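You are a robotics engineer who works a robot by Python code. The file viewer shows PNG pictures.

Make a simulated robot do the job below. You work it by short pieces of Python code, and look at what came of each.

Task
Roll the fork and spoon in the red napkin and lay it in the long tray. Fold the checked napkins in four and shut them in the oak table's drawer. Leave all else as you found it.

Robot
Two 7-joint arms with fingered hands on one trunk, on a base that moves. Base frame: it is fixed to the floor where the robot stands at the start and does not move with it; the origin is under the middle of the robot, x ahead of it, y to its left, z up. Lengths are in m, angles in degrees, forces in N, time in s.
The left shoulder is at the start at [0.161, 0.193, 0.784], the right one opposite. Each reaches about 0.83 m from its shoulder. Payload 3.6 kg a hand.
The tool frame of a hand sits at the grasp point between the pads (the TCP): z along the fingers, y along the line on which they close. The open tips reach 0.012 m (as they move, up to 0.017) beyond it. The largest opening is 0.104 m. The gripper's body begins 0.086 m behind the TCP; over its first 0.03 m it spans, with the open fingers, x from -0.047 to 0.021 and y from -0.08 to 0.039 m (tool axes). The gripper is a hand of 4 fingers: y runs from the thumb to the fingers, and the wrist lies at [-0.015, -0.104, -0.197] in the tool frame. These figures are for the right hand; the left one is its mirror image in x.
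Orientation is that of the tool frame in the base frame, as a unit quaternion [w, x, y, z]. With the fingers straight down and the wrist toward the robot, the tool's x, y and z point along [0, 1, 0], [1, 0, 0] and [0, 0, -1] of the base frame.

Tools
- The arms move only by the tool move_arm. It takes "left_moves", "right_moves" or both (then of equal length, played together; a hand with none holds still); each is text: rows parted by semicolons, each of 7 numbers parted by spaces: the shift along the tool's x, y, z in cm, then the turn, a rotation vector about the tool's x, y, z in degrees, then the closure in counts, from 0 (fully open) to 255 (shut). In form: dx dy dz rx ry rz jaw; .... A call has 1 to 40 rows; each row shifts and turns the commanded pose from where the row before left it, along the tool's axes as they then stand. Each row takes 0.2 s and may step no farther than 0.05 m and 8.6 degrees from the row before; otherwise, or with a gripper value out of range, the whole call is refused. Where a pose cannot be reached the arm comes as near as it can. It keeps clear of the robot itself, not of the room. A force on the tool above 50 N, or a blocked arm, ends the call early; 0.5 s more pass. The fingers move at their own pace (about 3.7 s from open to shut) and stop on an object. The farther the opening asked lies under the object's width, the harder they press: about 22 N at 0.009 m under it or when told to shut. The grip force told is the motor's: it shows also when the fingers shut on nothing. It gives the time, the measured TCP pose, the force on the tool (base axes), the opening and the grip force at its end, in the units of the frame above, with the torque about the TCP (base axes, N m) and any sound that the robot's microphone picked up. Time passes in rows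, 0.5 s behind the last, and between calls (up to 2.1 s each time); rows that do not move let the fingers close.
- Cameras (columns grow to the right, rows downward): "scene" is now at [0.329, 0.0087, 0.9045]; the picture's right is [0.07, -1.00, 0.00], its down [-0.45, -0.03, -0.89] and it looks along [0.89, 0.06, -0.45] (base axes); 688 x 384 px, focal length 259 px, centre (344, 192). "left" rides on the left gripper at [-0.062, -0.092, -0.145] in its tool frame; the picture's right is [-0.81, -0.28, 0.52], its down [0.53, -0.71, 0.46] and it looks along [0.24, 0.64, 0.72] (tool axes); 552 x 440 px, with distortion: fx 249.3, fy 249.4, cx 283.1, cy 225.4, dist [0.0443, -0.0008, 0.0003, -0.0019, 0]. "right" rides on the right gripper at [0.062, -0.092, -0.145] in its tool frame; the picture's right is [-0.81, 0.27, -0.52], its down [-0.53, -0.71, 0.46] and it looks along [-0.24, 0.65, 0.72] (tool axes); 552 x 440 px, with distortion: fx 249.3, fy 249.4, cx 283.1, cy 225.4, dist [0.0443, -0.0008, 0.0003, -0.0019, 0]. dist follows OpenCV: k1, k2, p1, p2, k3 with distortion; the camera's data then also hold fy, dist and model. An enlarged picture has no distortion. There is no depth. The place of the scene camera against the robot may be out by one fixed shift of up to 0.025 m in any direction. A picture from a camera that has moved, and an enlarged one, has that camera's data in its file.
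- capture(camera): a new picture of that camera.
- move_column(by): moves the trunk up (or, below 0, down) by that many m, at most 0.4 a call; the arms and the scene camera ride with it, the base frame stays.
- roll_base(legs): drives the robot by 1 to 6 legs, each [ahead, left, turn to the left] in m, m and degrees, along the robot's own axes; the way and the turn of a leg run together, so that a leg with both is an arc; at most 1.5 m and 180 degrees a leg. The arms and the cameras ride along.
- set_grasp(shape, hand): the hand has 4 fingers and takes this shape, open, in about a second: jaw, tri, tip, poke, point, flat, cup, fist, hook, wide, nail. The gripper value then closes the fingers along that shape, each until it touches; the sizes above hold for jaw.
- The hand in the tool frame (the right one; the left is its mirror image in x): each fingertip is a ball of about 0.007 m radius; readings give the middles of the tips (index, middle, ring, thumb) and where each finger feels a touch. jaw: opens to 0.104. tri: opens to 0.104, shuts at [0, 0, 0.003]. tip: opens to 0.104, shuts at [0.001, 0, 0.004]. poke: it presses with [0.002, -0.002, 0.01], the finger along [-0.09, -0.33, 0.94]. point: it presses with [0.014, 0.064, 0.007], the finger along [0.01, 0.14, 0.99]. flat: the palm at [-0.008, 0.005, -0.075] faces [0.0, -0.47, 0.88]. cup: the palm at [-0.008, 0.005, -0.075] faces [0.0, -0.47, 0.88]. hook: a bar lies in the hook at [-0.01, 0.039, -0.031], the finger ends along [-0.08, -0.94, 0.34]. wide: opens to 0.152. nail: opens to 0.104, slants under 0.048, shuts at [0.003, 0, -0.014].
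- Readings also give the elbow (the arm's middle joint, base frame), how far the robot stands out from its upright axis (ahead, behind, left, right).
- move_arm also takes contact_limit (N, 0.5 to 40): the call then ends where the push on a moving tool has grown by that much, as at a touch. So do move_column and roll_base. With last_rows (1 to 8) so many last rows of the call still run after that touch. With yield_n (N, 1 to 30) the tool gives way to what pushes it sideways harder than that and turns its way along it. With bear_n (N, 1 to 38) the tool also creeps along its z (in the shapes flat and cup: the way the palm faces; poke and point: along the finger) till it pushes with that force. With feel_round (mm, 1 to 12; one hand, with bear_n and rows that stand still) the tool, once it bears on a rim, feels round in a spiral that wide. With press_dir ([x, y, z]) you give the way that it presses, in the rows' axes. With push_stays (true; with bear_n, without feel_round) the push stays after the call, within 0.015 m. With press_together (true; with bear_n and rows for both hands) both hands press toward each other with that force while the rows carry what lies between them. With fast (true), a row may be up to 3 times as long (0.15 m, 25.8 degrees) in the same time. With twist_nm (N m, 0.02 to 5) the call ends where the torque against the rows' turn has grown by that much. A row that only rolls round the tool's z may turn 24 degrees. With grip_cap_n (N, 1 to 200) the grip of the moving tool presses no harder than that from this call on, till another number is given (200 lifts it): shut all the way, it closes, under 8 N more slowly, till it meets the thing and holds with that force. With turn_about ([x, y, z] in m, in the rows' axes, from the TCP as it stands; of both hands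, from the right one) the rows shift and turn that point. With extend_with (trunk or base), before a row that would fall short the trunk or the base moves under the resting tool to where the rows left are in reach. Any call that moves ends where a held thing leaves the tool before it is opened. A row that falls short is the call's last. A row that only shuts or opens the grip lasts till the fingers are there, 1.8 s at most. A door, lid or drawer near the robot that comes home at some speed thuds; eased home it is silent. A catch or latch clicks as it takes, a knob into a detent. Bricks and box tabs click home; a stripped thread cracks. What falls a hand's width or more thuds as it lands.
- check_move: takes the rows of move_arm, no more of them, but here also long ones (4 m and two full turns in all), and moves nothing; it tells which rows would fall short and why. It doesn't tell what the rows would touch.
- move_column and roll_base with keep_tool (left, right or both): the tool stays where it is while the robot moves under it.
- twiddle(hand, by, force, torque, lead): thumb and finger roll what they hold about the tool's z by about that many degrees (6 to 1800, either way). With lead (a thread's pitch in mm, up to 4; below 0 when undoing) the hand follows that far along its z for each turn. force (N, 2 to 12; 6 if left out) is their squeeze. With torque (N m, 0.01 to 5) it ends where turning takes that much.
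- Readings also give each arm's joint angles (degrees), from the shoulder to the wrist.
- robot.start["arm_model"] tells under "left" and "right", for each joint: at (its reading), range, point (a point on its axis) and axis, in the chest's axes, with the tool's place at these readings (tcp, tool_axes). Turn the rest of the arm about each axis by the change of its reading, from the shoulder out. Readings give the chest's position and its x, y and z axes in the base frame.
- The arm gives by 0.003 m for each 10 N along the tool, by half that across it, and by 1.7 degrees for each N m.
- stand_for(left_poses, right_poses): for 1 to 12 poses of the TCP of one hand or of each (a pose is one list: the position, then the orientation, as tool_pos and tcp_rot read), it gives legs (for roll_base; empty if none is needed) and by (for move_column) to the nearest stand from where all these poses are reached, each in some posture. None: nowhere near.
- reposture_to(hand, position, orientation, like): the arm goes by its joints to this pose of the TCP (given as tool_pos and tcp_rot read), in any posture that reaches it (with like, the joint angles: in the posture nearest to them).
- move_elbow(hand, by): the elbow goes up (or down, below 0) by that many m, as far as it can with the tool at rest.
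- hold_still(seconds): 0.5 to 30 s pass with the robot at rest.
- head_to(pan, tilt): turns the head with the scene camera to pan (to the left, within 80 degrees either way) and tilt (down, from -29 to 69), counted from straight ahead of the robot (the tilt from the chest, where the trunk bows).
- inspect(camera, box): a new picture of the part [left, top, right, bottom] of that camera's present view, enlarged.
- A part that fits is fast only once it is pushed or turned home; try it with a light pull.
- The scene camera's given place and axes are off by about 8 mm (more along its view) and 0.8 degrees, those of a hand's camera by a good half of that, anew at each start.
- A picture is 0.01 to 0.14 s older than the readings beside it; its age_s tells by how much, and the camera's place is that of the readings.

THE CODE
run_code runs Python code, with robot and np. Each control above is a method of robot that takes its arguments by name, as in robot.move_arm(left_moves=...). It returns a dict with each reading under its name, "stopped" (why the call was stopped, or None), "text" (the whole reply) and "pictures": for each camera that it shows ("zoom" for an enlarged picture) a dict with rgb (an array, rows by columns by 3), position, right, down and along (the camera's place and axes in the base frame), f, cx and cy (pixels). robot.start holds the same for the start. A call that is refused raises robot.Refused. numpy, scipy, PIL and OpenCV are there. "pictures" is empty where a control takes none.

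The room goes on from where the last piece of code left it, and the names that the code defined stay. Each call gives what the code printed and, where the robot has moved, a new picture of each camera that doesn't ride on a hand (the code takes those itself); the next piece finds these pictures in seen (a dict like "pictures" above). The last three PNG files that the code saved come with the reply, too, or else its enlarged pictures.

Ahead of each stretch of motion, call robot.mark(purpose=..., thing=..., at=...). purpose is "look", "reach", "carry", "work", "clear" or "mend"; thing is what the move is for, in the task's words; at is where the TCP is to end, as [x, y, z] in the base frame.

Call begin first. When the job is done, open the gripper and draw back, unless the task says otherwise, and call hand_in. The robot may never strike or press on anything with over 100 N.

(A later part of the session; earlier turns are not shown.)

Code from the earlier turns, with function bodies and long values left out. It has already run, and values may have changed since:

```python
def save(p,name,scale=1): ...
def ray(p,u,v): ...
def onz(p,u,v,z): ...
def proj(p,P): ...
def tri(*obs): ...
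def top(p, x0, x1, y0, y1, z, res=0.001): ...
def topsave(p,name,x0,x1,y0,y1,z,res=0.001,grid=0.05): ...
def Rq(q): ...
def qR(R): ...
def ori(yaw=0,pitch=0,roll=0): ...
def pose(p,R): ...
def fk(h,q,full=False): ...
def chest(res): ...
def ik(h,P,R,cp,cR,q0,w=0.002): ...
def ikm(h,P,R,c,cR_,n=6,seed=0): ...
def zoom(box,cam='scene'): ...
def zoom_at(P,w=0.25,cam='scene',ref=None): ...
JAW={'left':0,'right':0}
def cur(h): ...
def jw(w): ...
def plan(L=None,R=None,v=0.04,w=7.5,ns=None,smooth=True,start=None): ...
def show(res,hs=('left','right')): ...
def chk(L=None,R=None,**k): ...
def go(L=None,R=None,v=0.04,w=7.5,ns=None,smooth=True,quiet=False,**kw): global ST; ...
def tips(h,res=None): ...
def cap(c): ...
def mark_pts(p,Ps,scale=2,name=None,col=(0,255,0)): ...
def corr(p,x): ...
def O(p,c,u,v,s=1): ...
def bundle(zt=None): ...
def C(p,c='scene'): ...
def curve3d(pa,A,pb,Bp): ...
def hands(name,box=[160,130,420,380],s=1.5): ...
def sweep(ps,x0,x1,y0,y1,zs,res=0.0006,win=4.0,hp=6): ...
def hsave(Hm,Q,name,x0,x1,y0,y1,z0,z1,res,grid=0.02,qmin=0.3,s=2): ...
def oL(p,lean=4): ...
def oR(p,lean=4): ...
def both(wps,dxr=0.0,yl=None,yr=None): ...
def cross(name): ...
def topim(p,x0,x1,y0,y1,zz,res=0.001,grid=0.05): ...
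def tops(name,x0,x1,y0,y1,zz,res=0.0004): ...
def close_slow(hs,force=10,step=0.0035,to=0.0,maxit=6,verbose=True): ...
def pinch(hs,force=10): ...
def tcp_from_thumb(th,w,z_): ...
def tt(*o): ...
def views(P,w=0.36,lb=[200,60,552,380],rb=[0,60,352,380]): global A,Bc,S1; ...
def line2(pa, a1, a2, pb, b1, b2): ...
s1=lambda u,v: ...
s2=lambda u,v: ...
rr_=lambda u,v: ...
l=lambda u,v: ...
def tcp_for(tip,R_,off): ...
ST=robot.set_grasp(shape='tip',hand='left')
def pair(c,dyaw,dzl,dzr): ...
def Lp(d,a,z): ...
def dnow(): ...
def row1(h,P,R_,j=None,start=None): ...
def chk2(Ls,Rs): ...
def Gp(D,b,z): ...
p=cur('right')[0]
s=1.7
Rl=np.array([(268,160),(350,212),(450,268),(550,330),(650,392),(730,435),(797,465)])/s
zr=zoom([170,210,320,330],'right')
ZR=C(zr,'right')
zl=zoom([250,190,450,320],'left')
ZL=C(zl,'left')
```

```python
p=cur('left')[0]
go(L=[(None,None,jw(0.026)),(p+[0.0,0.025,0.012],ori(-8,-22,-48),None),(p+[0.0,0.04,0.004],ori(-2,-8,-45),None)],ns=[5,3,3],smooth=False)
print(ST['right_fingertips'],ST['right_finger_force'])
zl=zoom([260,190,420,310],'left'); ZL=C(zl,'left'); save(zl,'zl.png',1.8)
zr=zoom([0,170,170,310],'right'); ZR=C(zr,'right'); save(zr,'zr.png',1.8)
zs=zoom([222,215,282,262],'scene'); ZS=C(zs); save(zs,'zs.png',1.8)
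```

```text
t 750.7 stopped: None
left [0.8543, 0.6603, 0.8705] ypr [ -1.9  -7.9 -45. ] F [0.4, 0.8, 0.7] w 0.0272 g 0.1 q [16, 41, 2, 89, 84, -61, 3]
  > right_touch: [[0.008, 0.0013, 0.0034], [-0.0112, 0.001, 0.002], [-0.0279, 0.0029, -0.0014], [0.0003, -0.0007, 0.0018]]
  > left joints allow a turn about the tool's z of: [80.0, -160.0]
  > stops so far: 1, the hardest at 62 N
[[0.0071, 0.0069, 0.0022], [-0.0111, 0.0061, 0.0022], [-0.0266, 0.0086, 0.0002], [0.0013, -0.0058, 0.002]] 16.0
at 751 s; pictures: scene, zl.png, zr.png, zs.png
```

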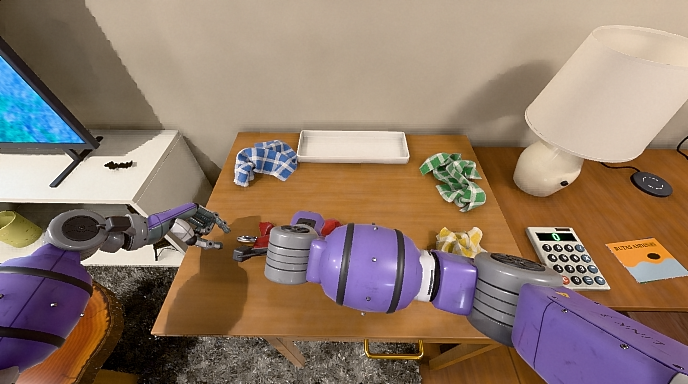

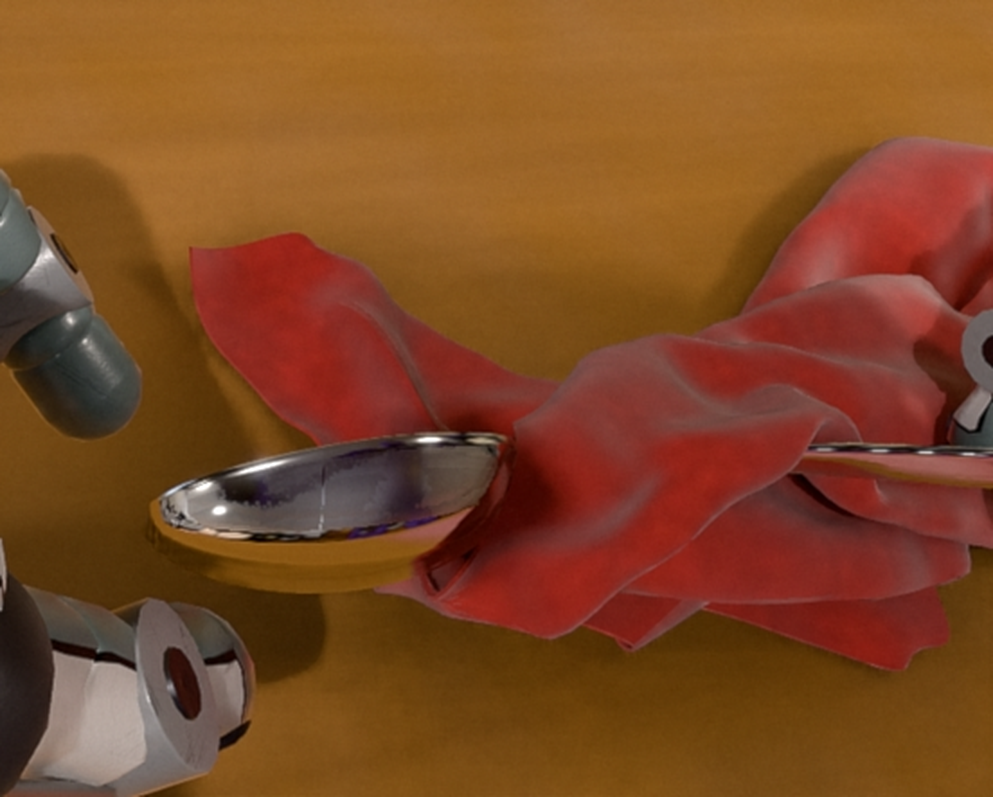

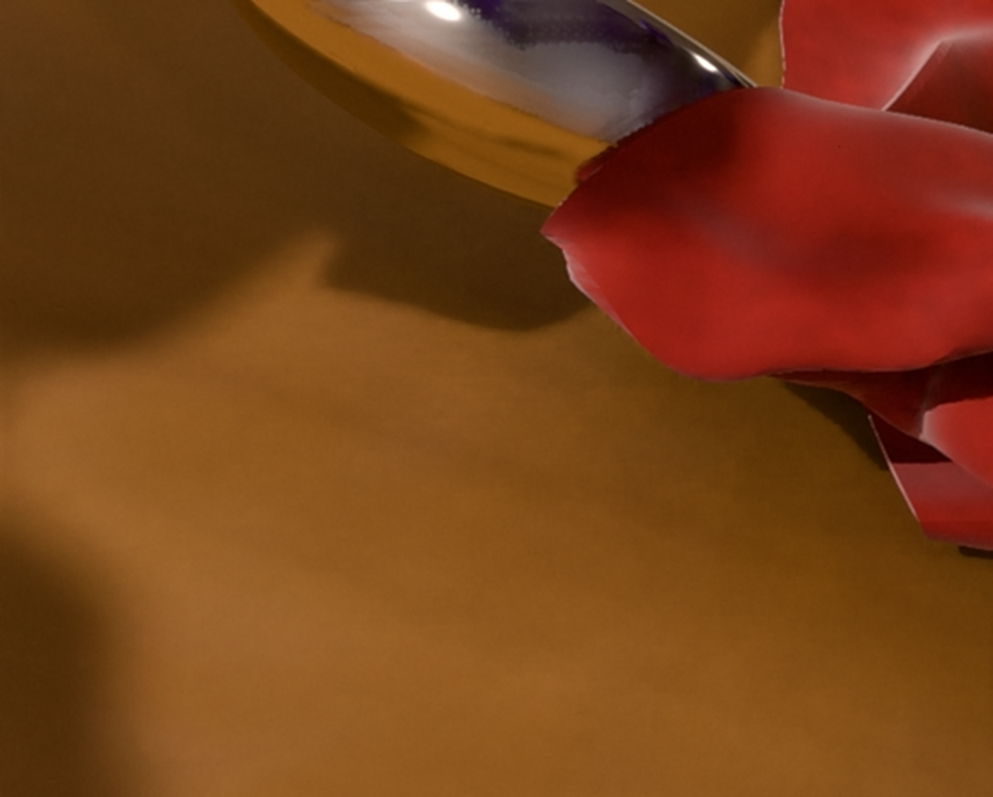

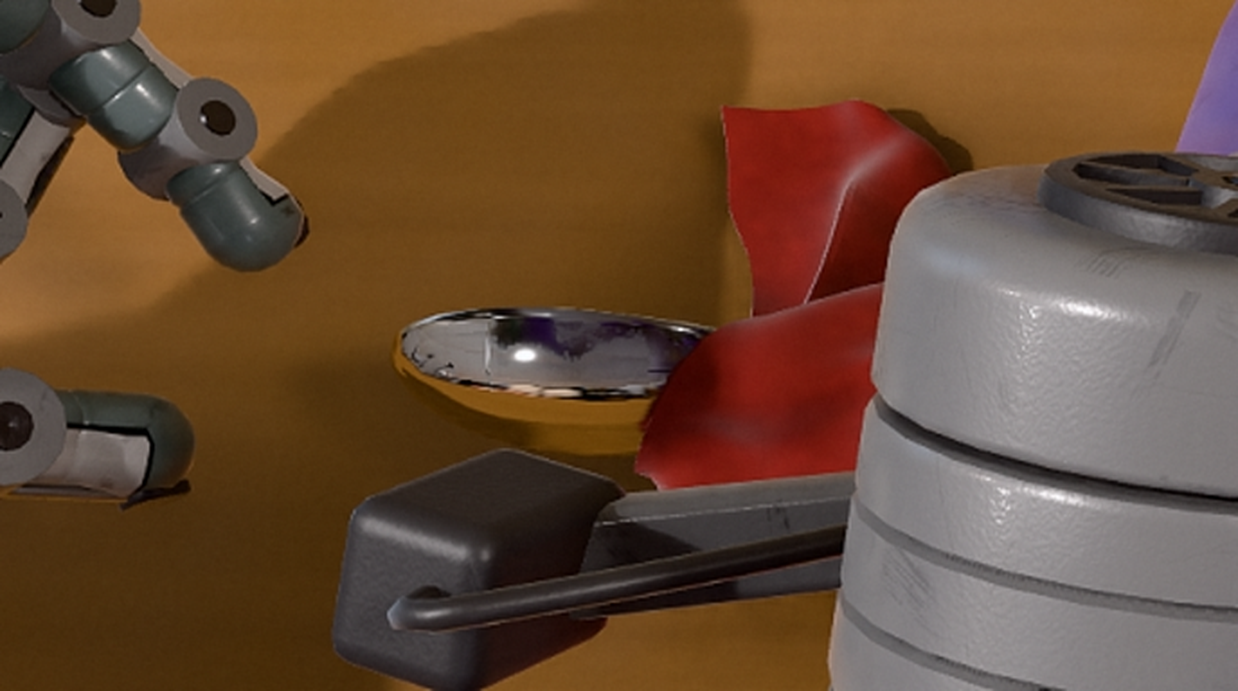

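```python
s=1.8
print('tip',tt((ZL,151/s,515/s),(ZS,395/s,350/s)))
print('rear@cloth',tt((ZL,513/s,437/s),(ZS,720/s,326/s),(ZR,752/s,87/s)))
print('hem pt',tt((ZL,432/s,598/s),(ZS,637/s,468/s),(ZR,542/s,232/s)))
print('hem entry',tt((ZL,418/s,565/s),(ZS,645/s,422/s),(ZR,578/s,178/s)))
for a in curve3d(ZL,[(200/s,478/s),(280/s,453/s),(360/s,439/s),(440/s,432/s),(490/s,433/s)],ZS,np.array([(400,335),(430,318),(480,309),(540,307),(600,309),(660,316),(715,326)])/s): print('top rim',a)
print(ZL['position'],ZS['position'],ZR['position'])
```

```text
tip ([0.868, 0.6419, 0.8373], [0.0007, 0.0007])
rear@cloth ([0.8665, 0.5875, 0.8475], [0.0005, 0.0008, 0.0003])
hem pt ([0.8506, 0.601, 0.8311], [0.0005, 0.0008, 0.0004])
hem entry ([0.857, 0.6011, 0.8323], [0.0019, 0.0016, 0.0005])
top rim (array([0.8677, 0.6369, 0.8456]), [0.0, 0.0])
top rim (array([0.8657, 0.6281, 0.8536]), [0.0, 0.0])
top rim (array([0.8623, 0.6202, 0.8613]), [0.0, 0.0])
top rim (array([0.8566, 0.615 , 0.8715]), [0.0, 0.0])
top rim (array([0.8516, 0.6137, 0.8793]), [0.0, 0.0])
[0.7798 0.7188 1.0271] [0.5685 0.3927 1.372 ] [0.7609 0.5404 0.984 ]
at 751 s; pictures: none, as the robot has not moved
```

```python
off=[0,0,0.003]
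R0=ori(0,0,-45)
P0=tcp_for([0.8605,0.620,0.8325],R0,off)
robot.mark(purpose='mend',thing='red napkin',at=list(tcp_for([0.868,0.574,0.833],R0,off)))
go(L=[(P0+[0.001,0.018,0.018],R0,jw(0.026)),(P0,R0,None)],ns=[3,5],contact_limit=2.5)
go(L=[(None,None,255),(None,None)],ns=[4,8],grip_cap_n=3.5,smooth=False)
print(ST['left_fingertips'],ST['right_force'])
zl=zoom([250,200,390,310],'left'); ZL=C(zl,'left'); save(zl,'zl.png',1.6)
zs=zoom([222,215,282,262],'scene'); ZS=C(zs); save(zs,'zs.png',1.6)
```

```text
t 753.4 stopped: None
left [0.8598, 0.622, 0.8339] ypr [ -0.1   0.  -44.9] F [0.1, 0.6, 0.3] w 0.0272 g 0.0 q [12, 33, 1, 89, 81, -51, -5]
  > right_touch: [[0.0071, 0.0024, 0.0024], [-0.0118, 0.0007, 0.0027], [-0.0288, 0.0024, -0.0011], [0.0012, -0.0007, 0.0014]]
  > left joints allow a turn about the tool's z of: [80.0, -170.0]
  > stops so far: 1, the hardest at 62 N
t 757.6 stopped: None
left [0.86, 0.6218, 0.8341] ypr [ -0.1  -0.1 -44.9] F [-0.1, 0.9, 0.3] w 0.0004 g 3.3 q [12, 33, 1, 89, 81, -51, -5]
  > left_mean force: [-0.06, 0.83, 0.32]
  > left_touch: [[-0.0015, 0.0017, 0.0034], -, -, [-0.0007, -0.0042, 0.0023]]
  > right_mean force: [-0.1, -0.87, -0.49]
  > right_touch: [[0.007, 0.0017, 0.0038], [-0.0128, 0.0014, 0.0009], [-0.0281, 0.0024, 0.0006], [0.0013, -0.002, 0.0002]]
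  > left joints allow a turn about the tool's z of: [80.0, -170.0]
  > stops so far: 1, the hardest at 62 N
[[-0.0024, 0.0067, 0.0047], [0.0084, -0.0044, -0.0533], [0.0246, -0.0058, -0.0608], [0.0006, -0.0099, 0.0034]] [0.0, -1.0, -0.5]
at 758 s; pictures: scene, zl.png, zs.png
```

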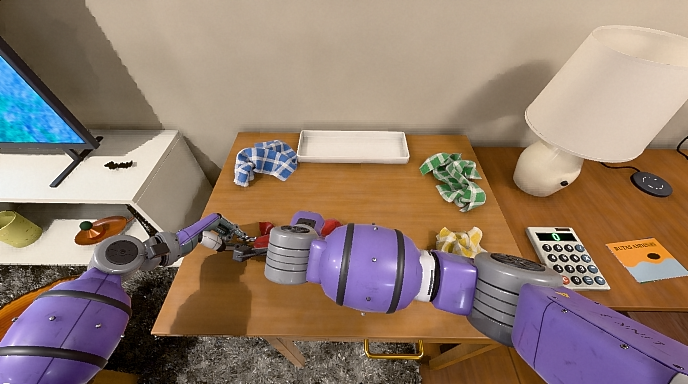

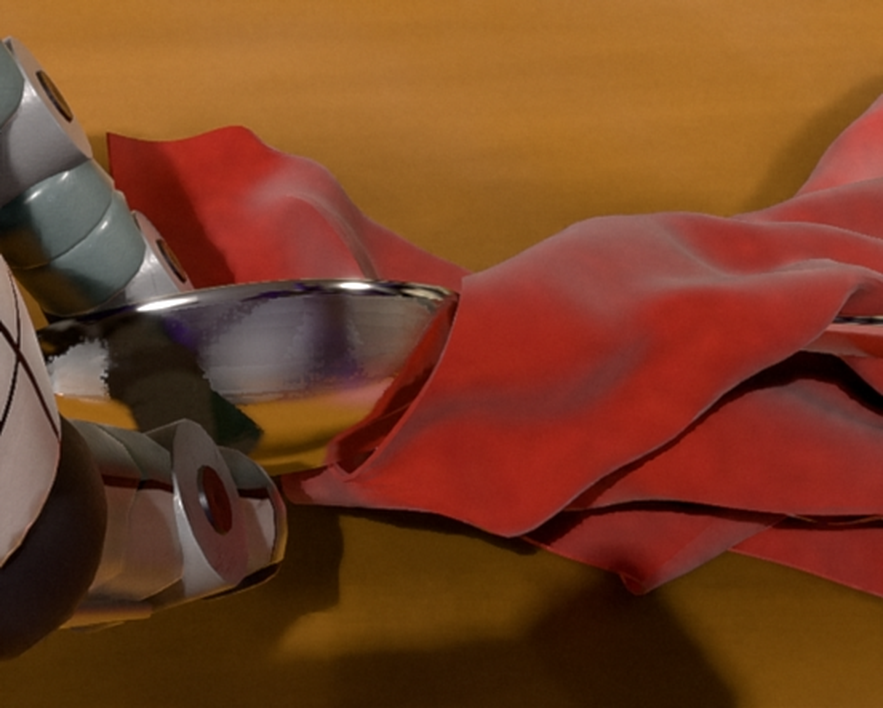

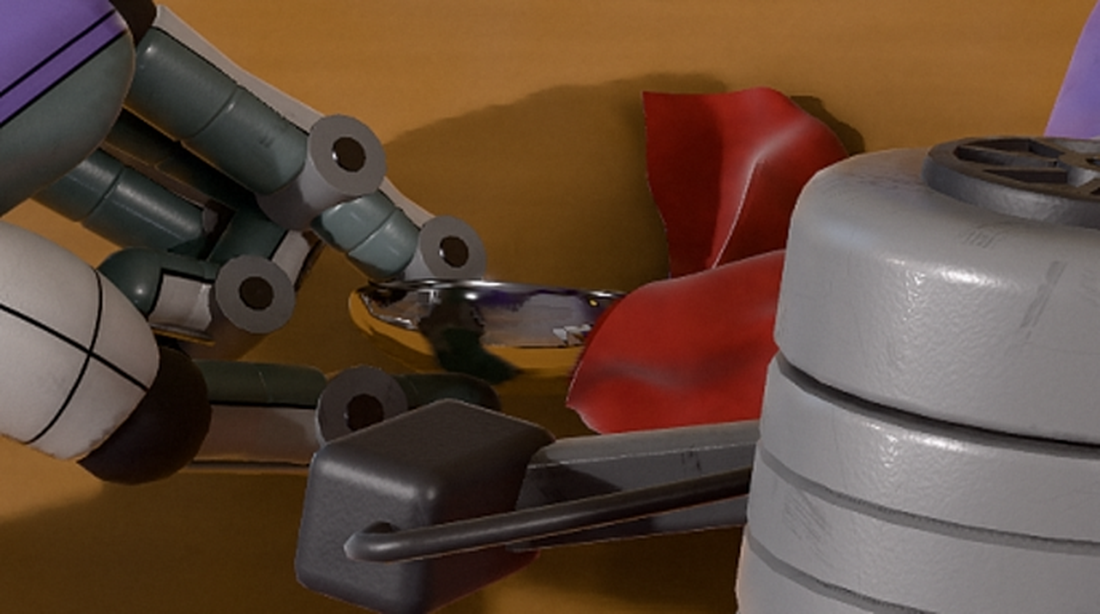

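```python
print(cur('left'), cur('right'), JAW)
pl=cap('left'); pr=cap('right'); ps=cap('scene')
save(pl,'a_l.png',2); save(pr,'a_r.png',2); save(ps,'a_s.png',2)
```

```text
(array([0.86  , 0.6218, 0.8341]), Rotation.from_matrix(array([[ 0.0002,  1.    , -0.0032],
                            [ 0.7084, -0.0024, -0.7058],
                            [-0.7058, -0.0021, -0.7084]]))) (array([0.8487, 0.4848, 0.8431]), Rotation.from_matrix(array([[ 0.1195,  0.9917,  0.0473],
                            [ 0.9892, -0.123 ,  0.0792],
                            [ 0.0844,  0.0373, -0.9957]]))) {'left': 255, 'right': 255}
at 758 s; pictures: a_l.png, a_r.png, a_s.png
```

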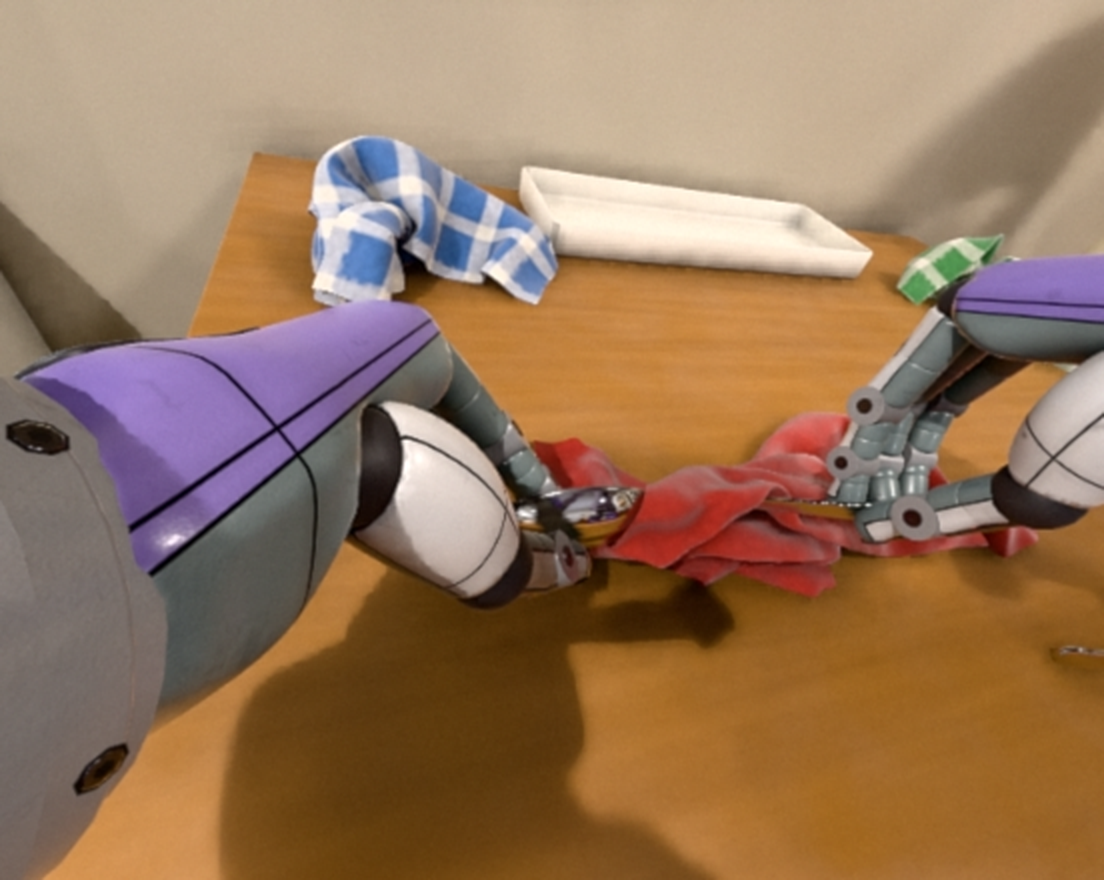

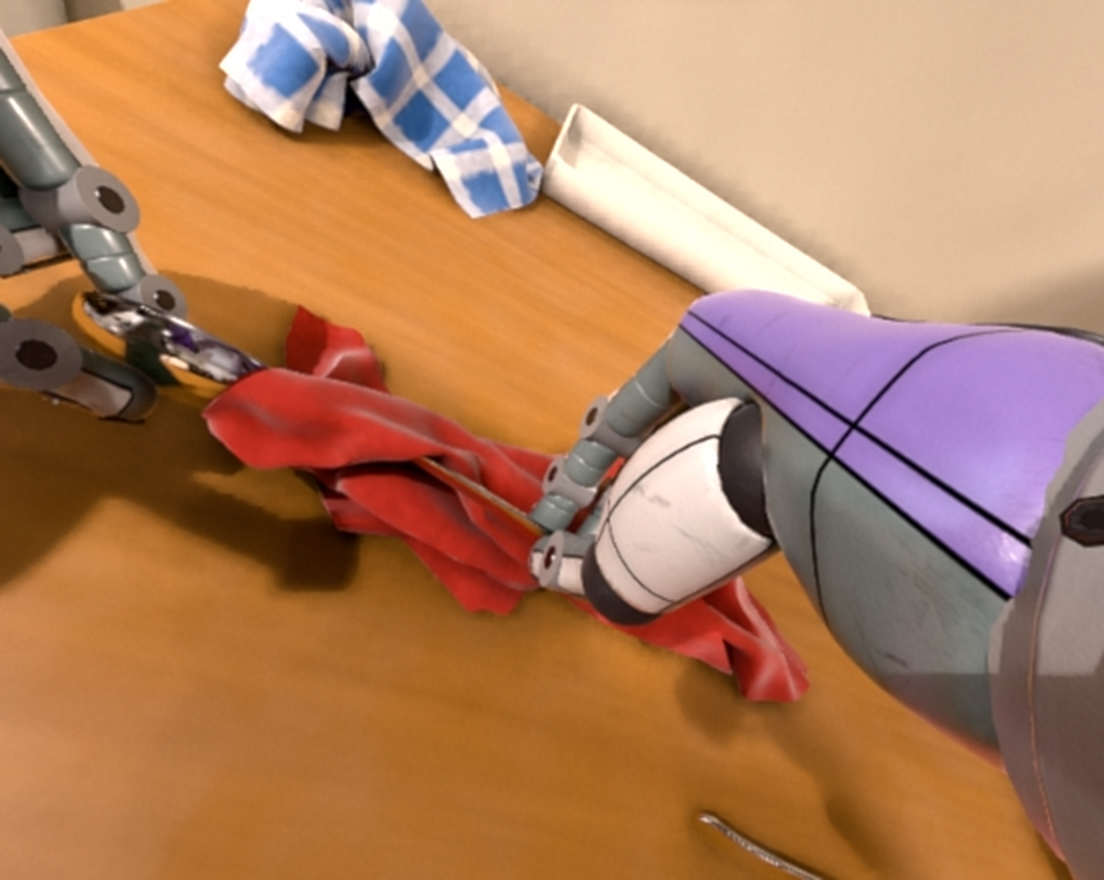

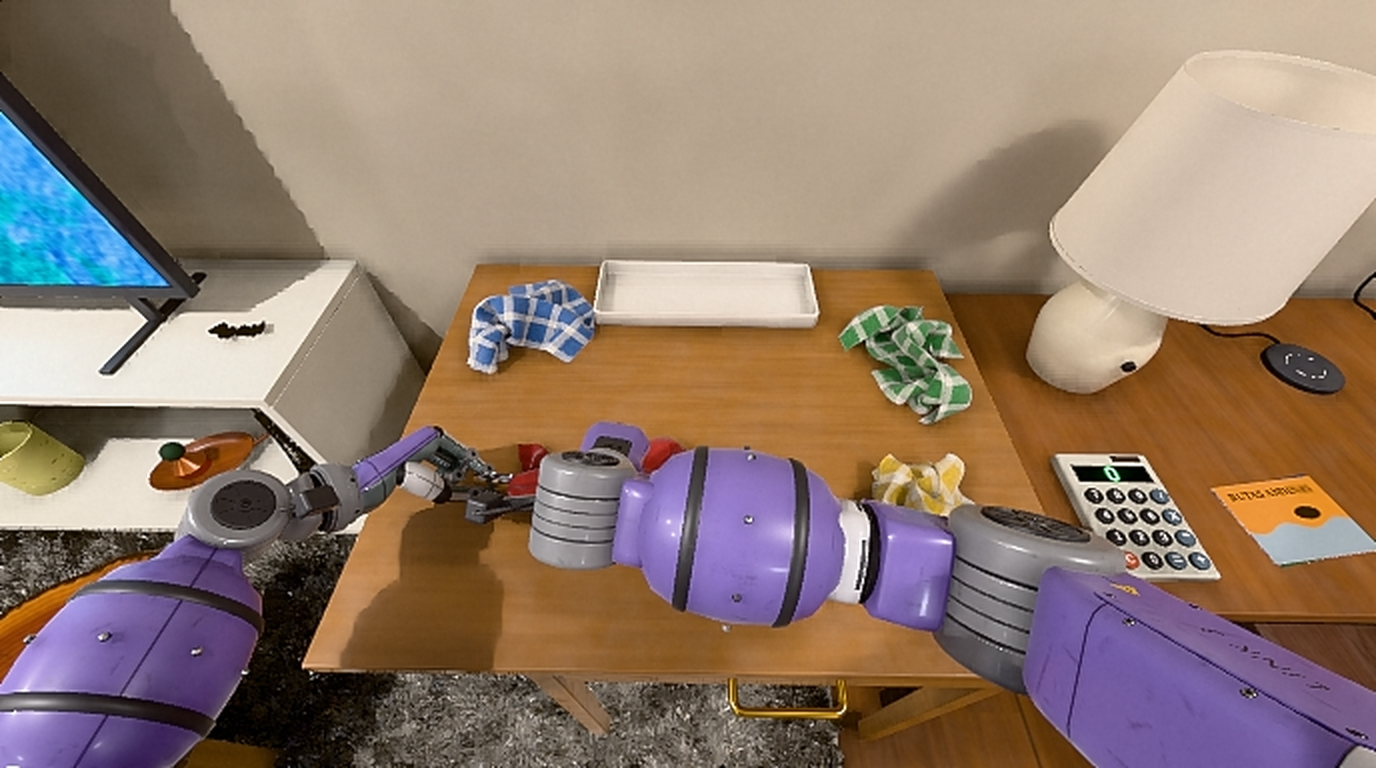

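```python
robot.mark(purpose='mend',thing='red napkin',at=[0.868,0.576,0.835])
R0=ori(0,0,-45); R1=ori(10,0,-45); off=[0,0,0.003]
pts=[(0.860,0.620,0.8325),(0.859,0.605,0.8325),(0.8605,0.595,0.8325)]
r=go(L=[(tcp_for(p,R0,off),R0,255) for p in pts],ns=[1,4,3],contact_limit=8)
show(ST); print(ST['left_fingertips']); print(ST['right_fingertips'])
A,Bc=hands('h.png',box=[200,190,400,330],s=1.6)
p=zoom([20,120,300,280],'right'); save(p,'z.png',2)
```

```text
t 759.6 stopped: None
left [0.8604, 0.598, 0.835] ypr [  0.   -0.  -44.7] F [0.2, 4.7, 0.3] w 0.0 g 3.5 q [12, 32, -1, 92, 77, -50, -1]
  > left_touch: [[-0.0024, 0.0019, 0.0047], [0.0097, 0.0147, -0.0291], -, [0.0016, -0.0043, 0.0031]]
  > right_touch: [[0.0072, 0.0014, 0.0032], [-0.0108, -0.0008, 0.0022], [-0.0272, 0.0018, -0.0014], [0.0005, -0.0022, 0.0004]]
  > left joints allow a turn about the tool's z of: [90.0, -180.0]
  > stops so far: 1, the hardest at 62 N
t 759.6 stopped: None
left [0.8604, 0.598, 0.835] ypr [  0.   -0.  -44.7] F [0.2, 4.7, 0.3] w 0.0 g 3.5 q [12, 32, -1, 92, 77, -50, -1]
right [0.8488, 0.4833, 0.843] ypr [-7.2  2.1  4.7] F [-0.3, -4.4, -0.7] w 0.005 g 16.1 q [58, 7, -82, 94, 3, -88, 90]
  > left_touch: [[-0.0024, 0.0019, 0.0047], [0.0097, 0.0147, -0.0291], -, [0.0016, -0.0043, 0.0031]]
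  > right_touch: [[0.0072, 0.0014, 0.0032], [-0.0108, -0.0008, 0.0022], [-0.0272, 0.0018, -0.0014], [0.0005, -0.0022, 0.0004]]
  > left joints allow a turn about the tool's z of: [90.0, -180.0]
  > stops so far: 1, the hardest at 62 N
[[-0.0002, 0.0069, 0.0045], [0.0075, -0.0044, -0.0542], [0.0257, -0.006, -0.0619], [0.0012, -0.0085, 0.0024]]
[[0.0071, 0.0069, 0.0022], [-0.0111, 0.0061, 0.0022], [-0.0269, 0.0078, -0.0012], [0.001, -0.0064, 0.0025]]
at 760 s; pictures: scene, h.png, z.png
```

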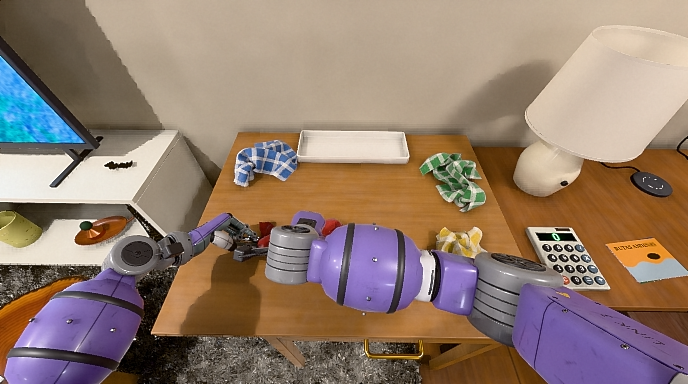

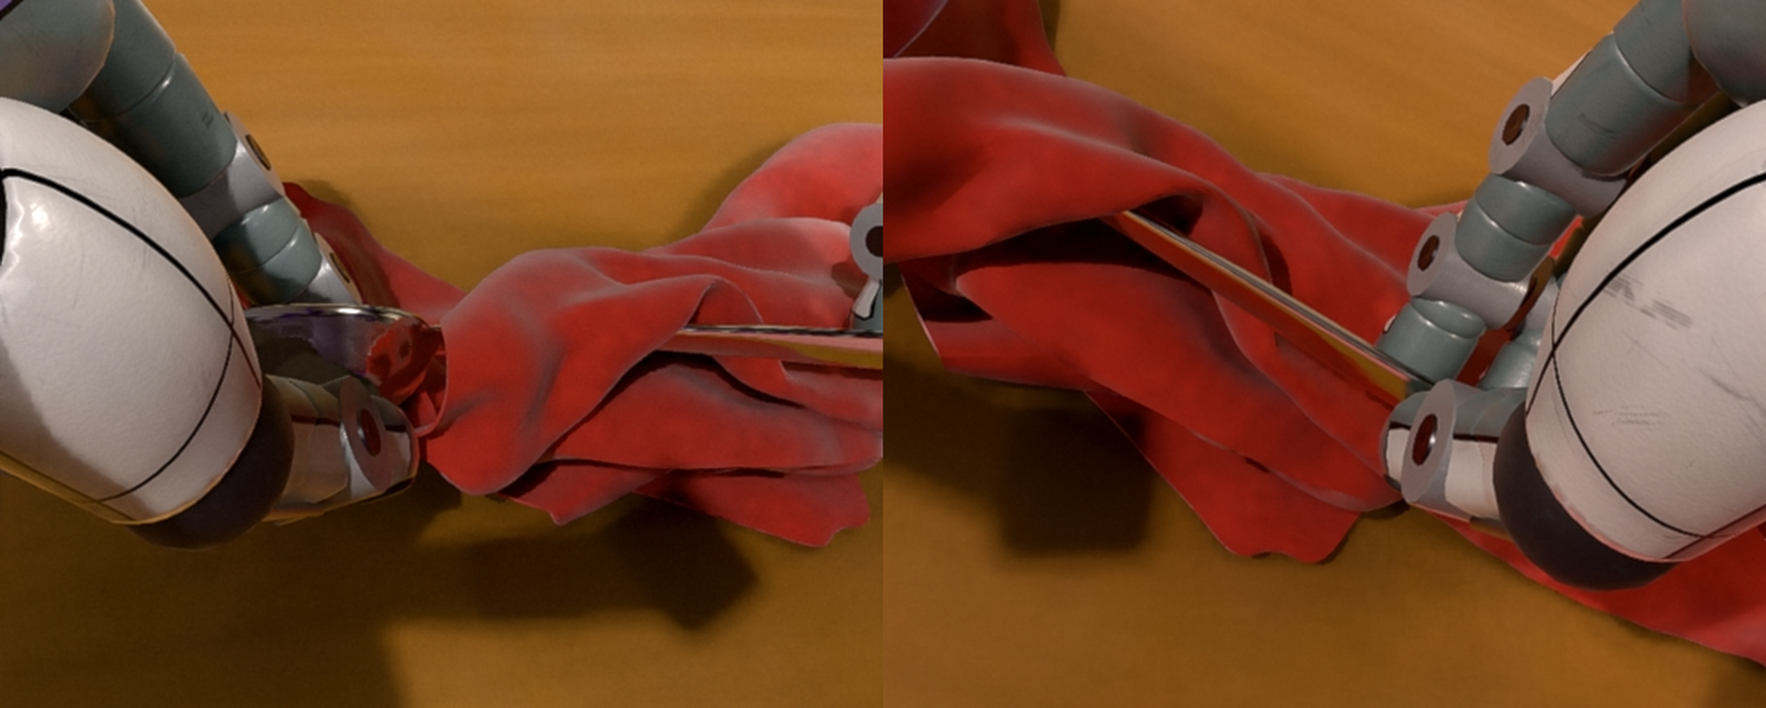

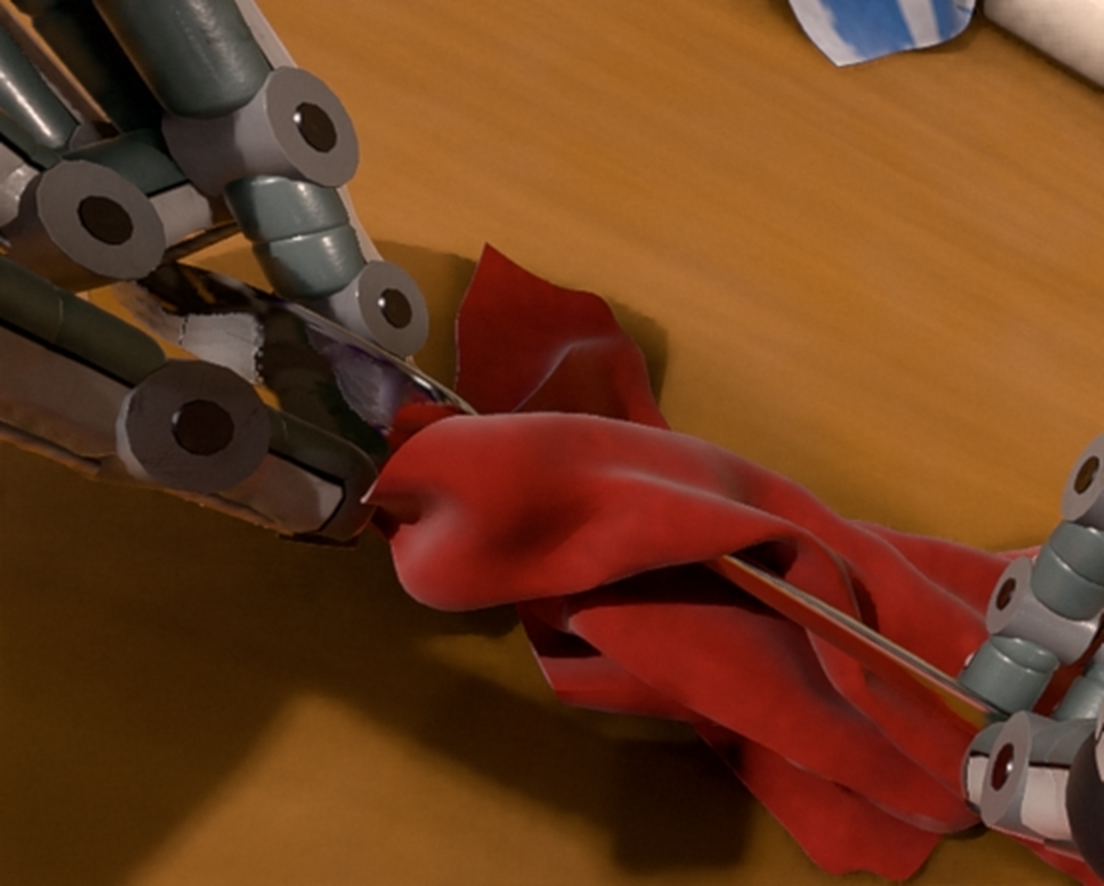

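```python
pts=[(0.864,0.585,0.8325),(0.8675,0.575,0.833)]
r=go(L=[(tcp_for(pts[0],ori(4,0,-44),off),ori(4,0,-44),255),(tcp_for(pts[1],ori(8,0,-42),off),ori(8,0,-42),255)],ns=[4,4],contact_limit=6)
show(ST,['right']); print(ST['left_fingertips']); print(ST['right_fingertips'])
A,Bc=hands('h.png',box=[200,190,400,330],s=1.6)
p=zoom([20,120,300,280],'right'); save(p,'z.png',2)
```

```text
t 761.7 stopped: stopped in row 8 (left hand): the force on the tool changed by as much as was asked; the commanded pose now lies on the row's line, as far along as the tool got
left [0.8653, 0.5851, 0.8341] ypr [  6.5   0.1 -42.7] F [-0.5, 1.8, 0.2] w 0.0001 g 3.1 q [10, 29, -2, 98, 63, -45, 12]
  > left_touch: [[-0.0045, 0.0017, 0.0047], -, -, [0.0009, -0.0038, 0.0029]]
  > right_touch: [[0.0109, 0.0007, 0.0042], [-0.011, -0.0019, 0.0012], -, [0.0035, -0.0024, 0.0011]]
  > left joints allow a turn about the tool's z of: [120.0, -170.0]
  > stops so far: 1, the hardest at 62 N
  > stopped in row 8 (left hand): the force on the tool changed by as much as was asked; the commanded pose now lies on the row's line, as far along as the tool got
t 761.7 stopped: stopped in row 8 (left hand): the force on the tool changed by as much as was asked; the commanded pose now lies on the row's line, as far along as the tool got
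right [0.849, 0.4812, 0.8422] ypr [-7.5  2.1  4.4] F [0.6, -1.5, -0.5] w 0.0034 g 16.1 q [58, 8, -82, 94, 3, -88, 90]
  > left_touch: [[-0.0045, 0.0017, 0.0047], -, -, [0.0009, -0.0038, 0.0029]]
  > right_touch: [[0.0109, 0.0007, 0.0042], [-0.011, -0.0019, 0.0012], -, [0.0035, -0.0024, 0.0011]]
  > left joints allow a turn about the tool's z of: [120.0, -170.0]
  > stops so far: 1, the hardest at 62 N
  > stopped in row 8 (left hand): the force on the tool changed by as much as was asked; the commanded pose now lies on the row's line, as far along as the tool got
[[-0.0016, 0.0053, 0.004], [0.0103, -0.0037, -0.054], [0.0257, -0.006, -0.0619], [-0.0013, -0.009, 0.0031]]
[[0.0113, 0.0042, 0.0031], [-0.0108, 0.0031, 0.001], [-0.0269, 0.0078, -0.0012], [0.0043, -0.0078, 0.0018]]
at 762 s; pictures: scene, h.png, z.png
```

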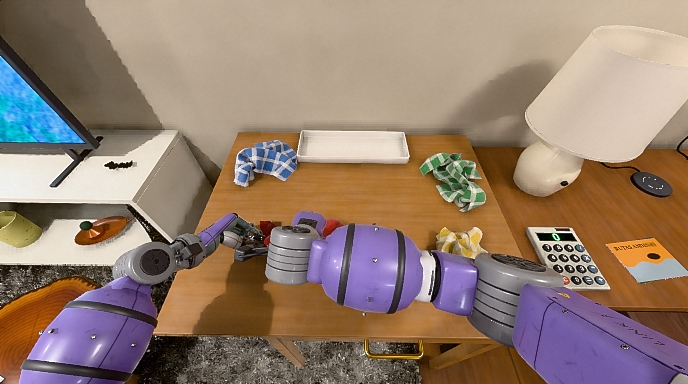

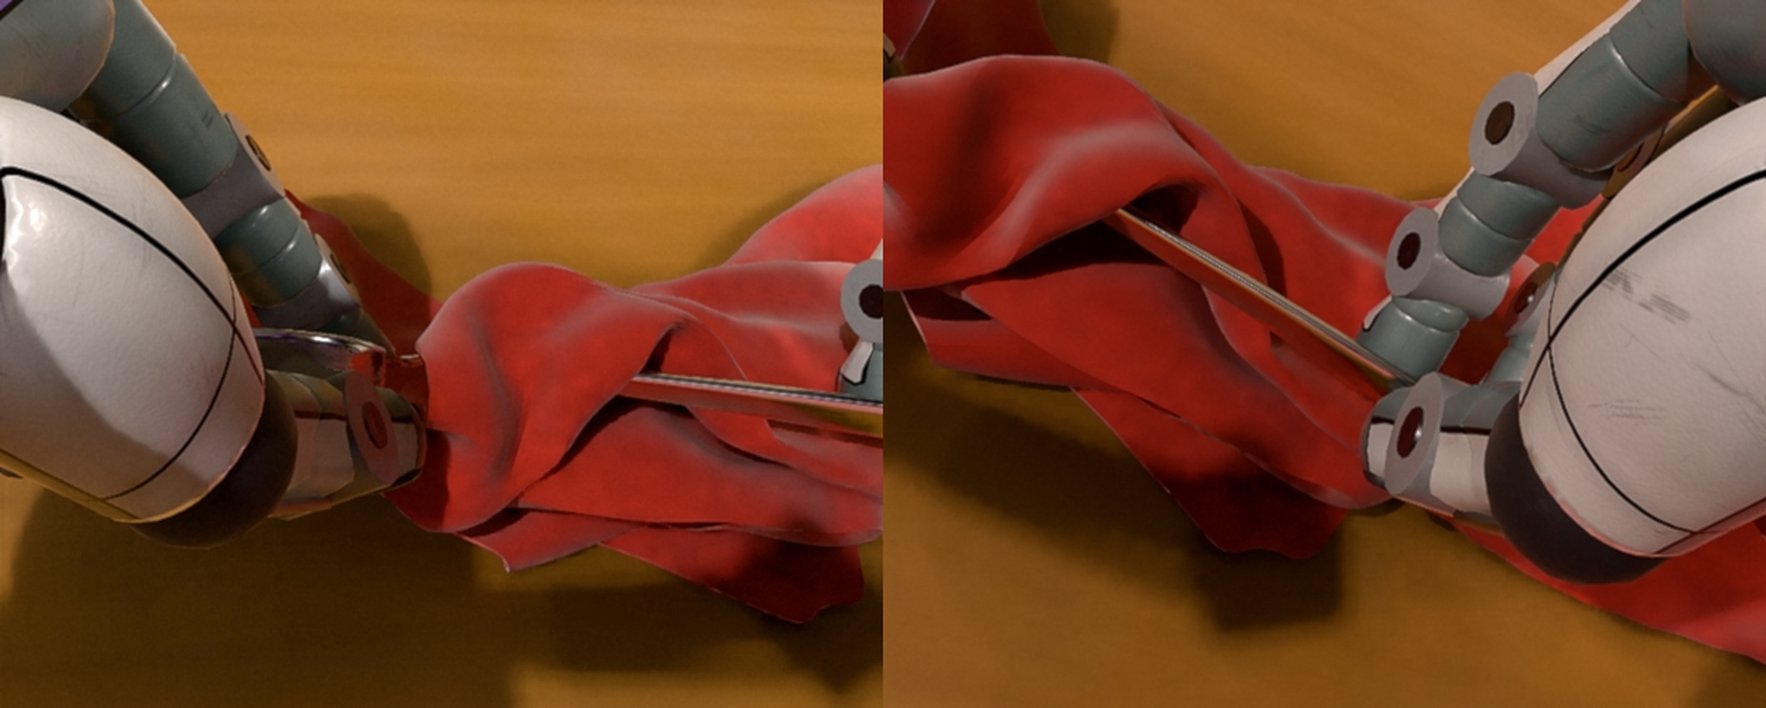

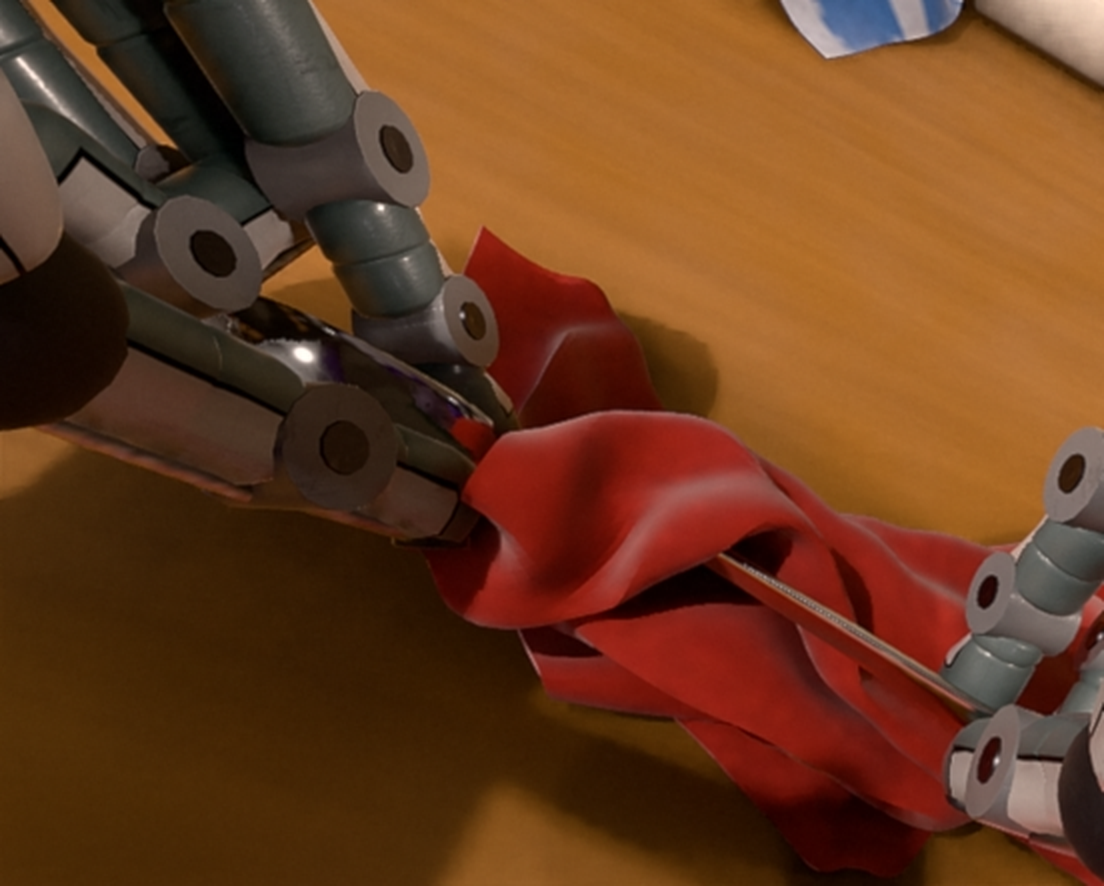

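```python
a=zoom([240,235,340,315],'left'); save(a,'zl.png',2)
b=zoom([70,185,180,275],'right'); save(b,'zr.png',2)
ps=cap('scene'); s=zoom([222,205,300,262]); save(s,'zs.png',2)
print(tips('left'))
```

```text
[[0.871  0.5818 0.8323]
 [0.8566 0.6286 0.8668]
 [0.8524 0.6449 0.8622]
 [0.8567 0.581  0.8327]]
at 762 s; pictures: zl.png, zr.png, zs.png
```

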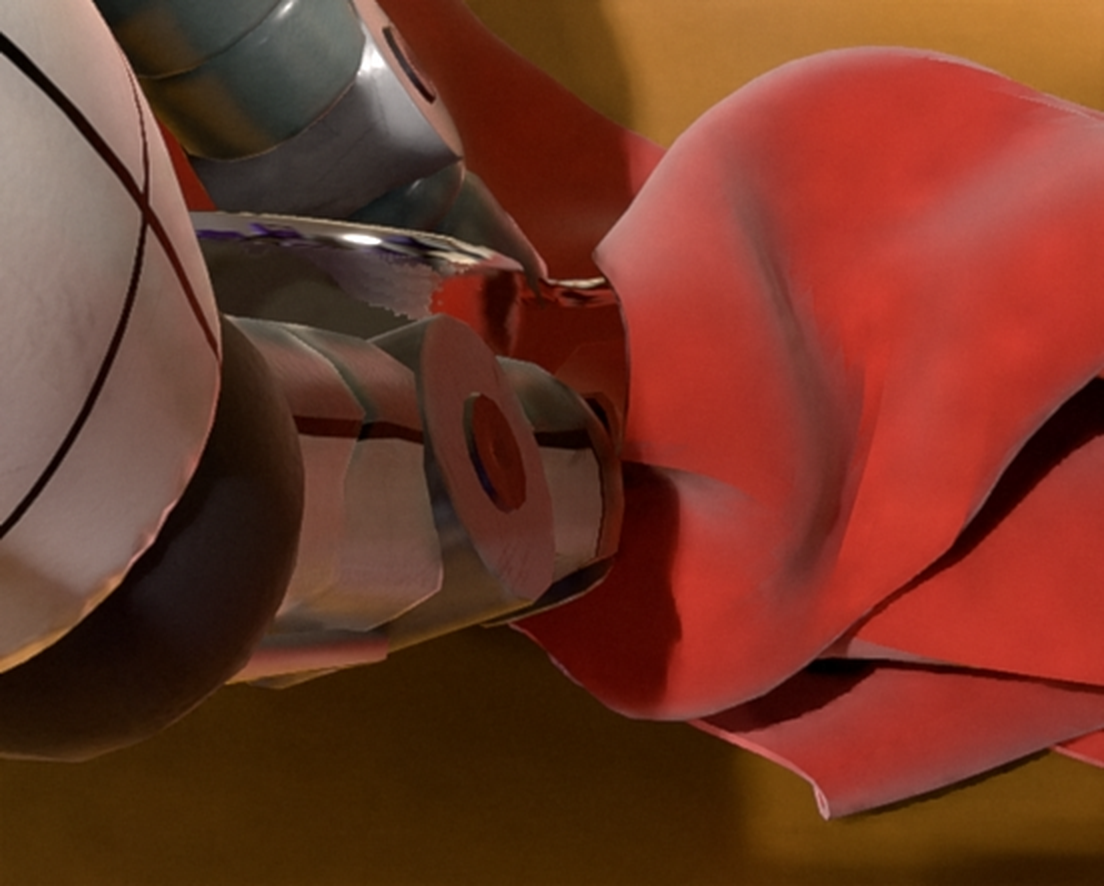

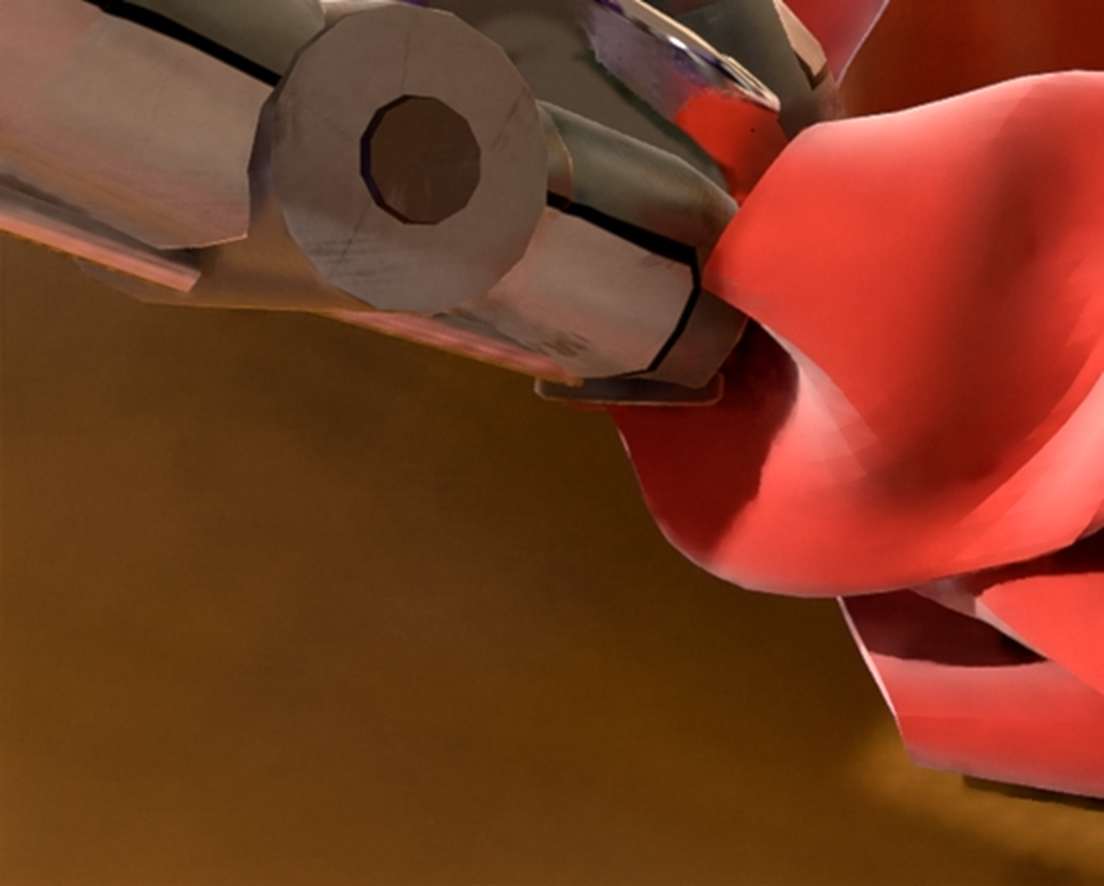

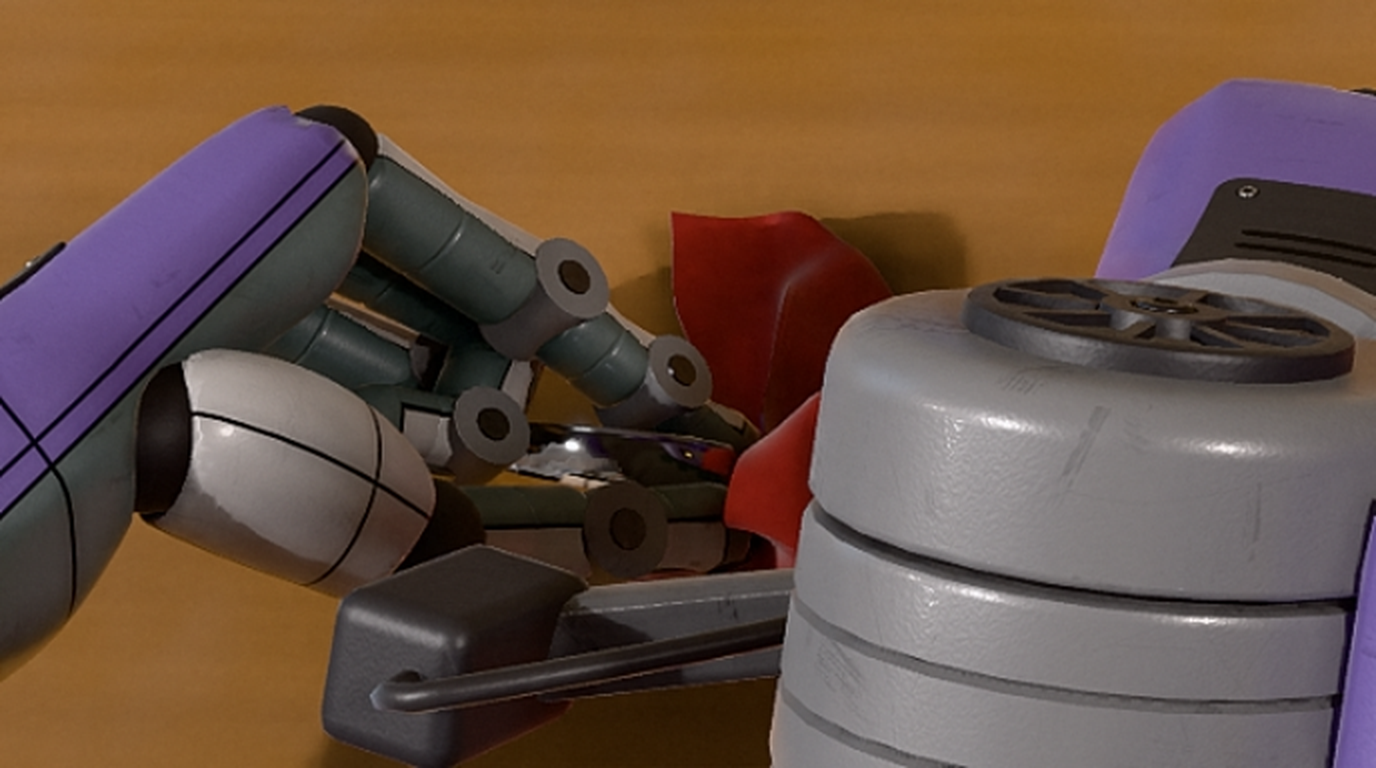

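```python
robot.mark(purpose='mend',thing='spoon',at=[0.861,0.626,0.839])
r=go(L=[(None,None,jw(0.022)),(tcp_for((0.861,0.624,0.837),R0,off),R0,jw(0.024))],ns=[4,6],contact_limit=6)
show(ST,['right']); print(ST['right_fingertips'])
a=zoom([240,215,380,325],'left'); save(a,'zl.png',2); A=C(a,'left')
b=zoom([30,150,200,285],'right'); save(b,'zr.png',2); Bc=C(b,'right')
s=zoom([222,205,300,262]); save(s,'zs.png',2); S1=C(s)
```

```text
t 765.7 stopped: None
left [0.8596, 0.6263, 0.8386] ypr [  0.6   0.1 -45.1] F [0.4, 1.0, 0.4] w 0.0239 g 0.1 q [12, 34, 1, 90, 81, -51, -4]
  > right_touch: [[0.0041, 0.0024, 0.0038], [-0.0115, 0.0002, 0.0019], [-0.0283, 0.0, -0.0006], [0.0002, -0.0019, 0.0021]]
  > left joints allow a turn about the tool's z of: [80.0, -180.0]
  > stops so far: 1, the hardest at 62 N
t 765.7 stopped: None
right [0.8488, 0.4813, 0.8422] ypr [-7.4  2.2  4.4] F [-0.3, -0.6, -0.3] w 0.0022 g 15.6 q [58, 8, -82, 94, 3, -88, 90]
  > right_touch: [[0.0041, 0.0024, 0.0038], [-0.0115, 0.0002, 0.0019], [-0.0283, 0.0, -0.0006], [0.0002, -0.0019, 0.0021]]
  > left joints allow a turn about the tool's z of: [80.0, -180.0]
  > stops so far: 1, the hardest at 62 N
[[0.0033, 0.0063, 0.0024], [-0.0102, 0.0049, 0.0016], [-0.0267, 0.0054, 0.0002], [-0.0009, -0.007, 0.0024]]
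at 766 s; pictures: scene, zl.png, zr.png, zs.png
```

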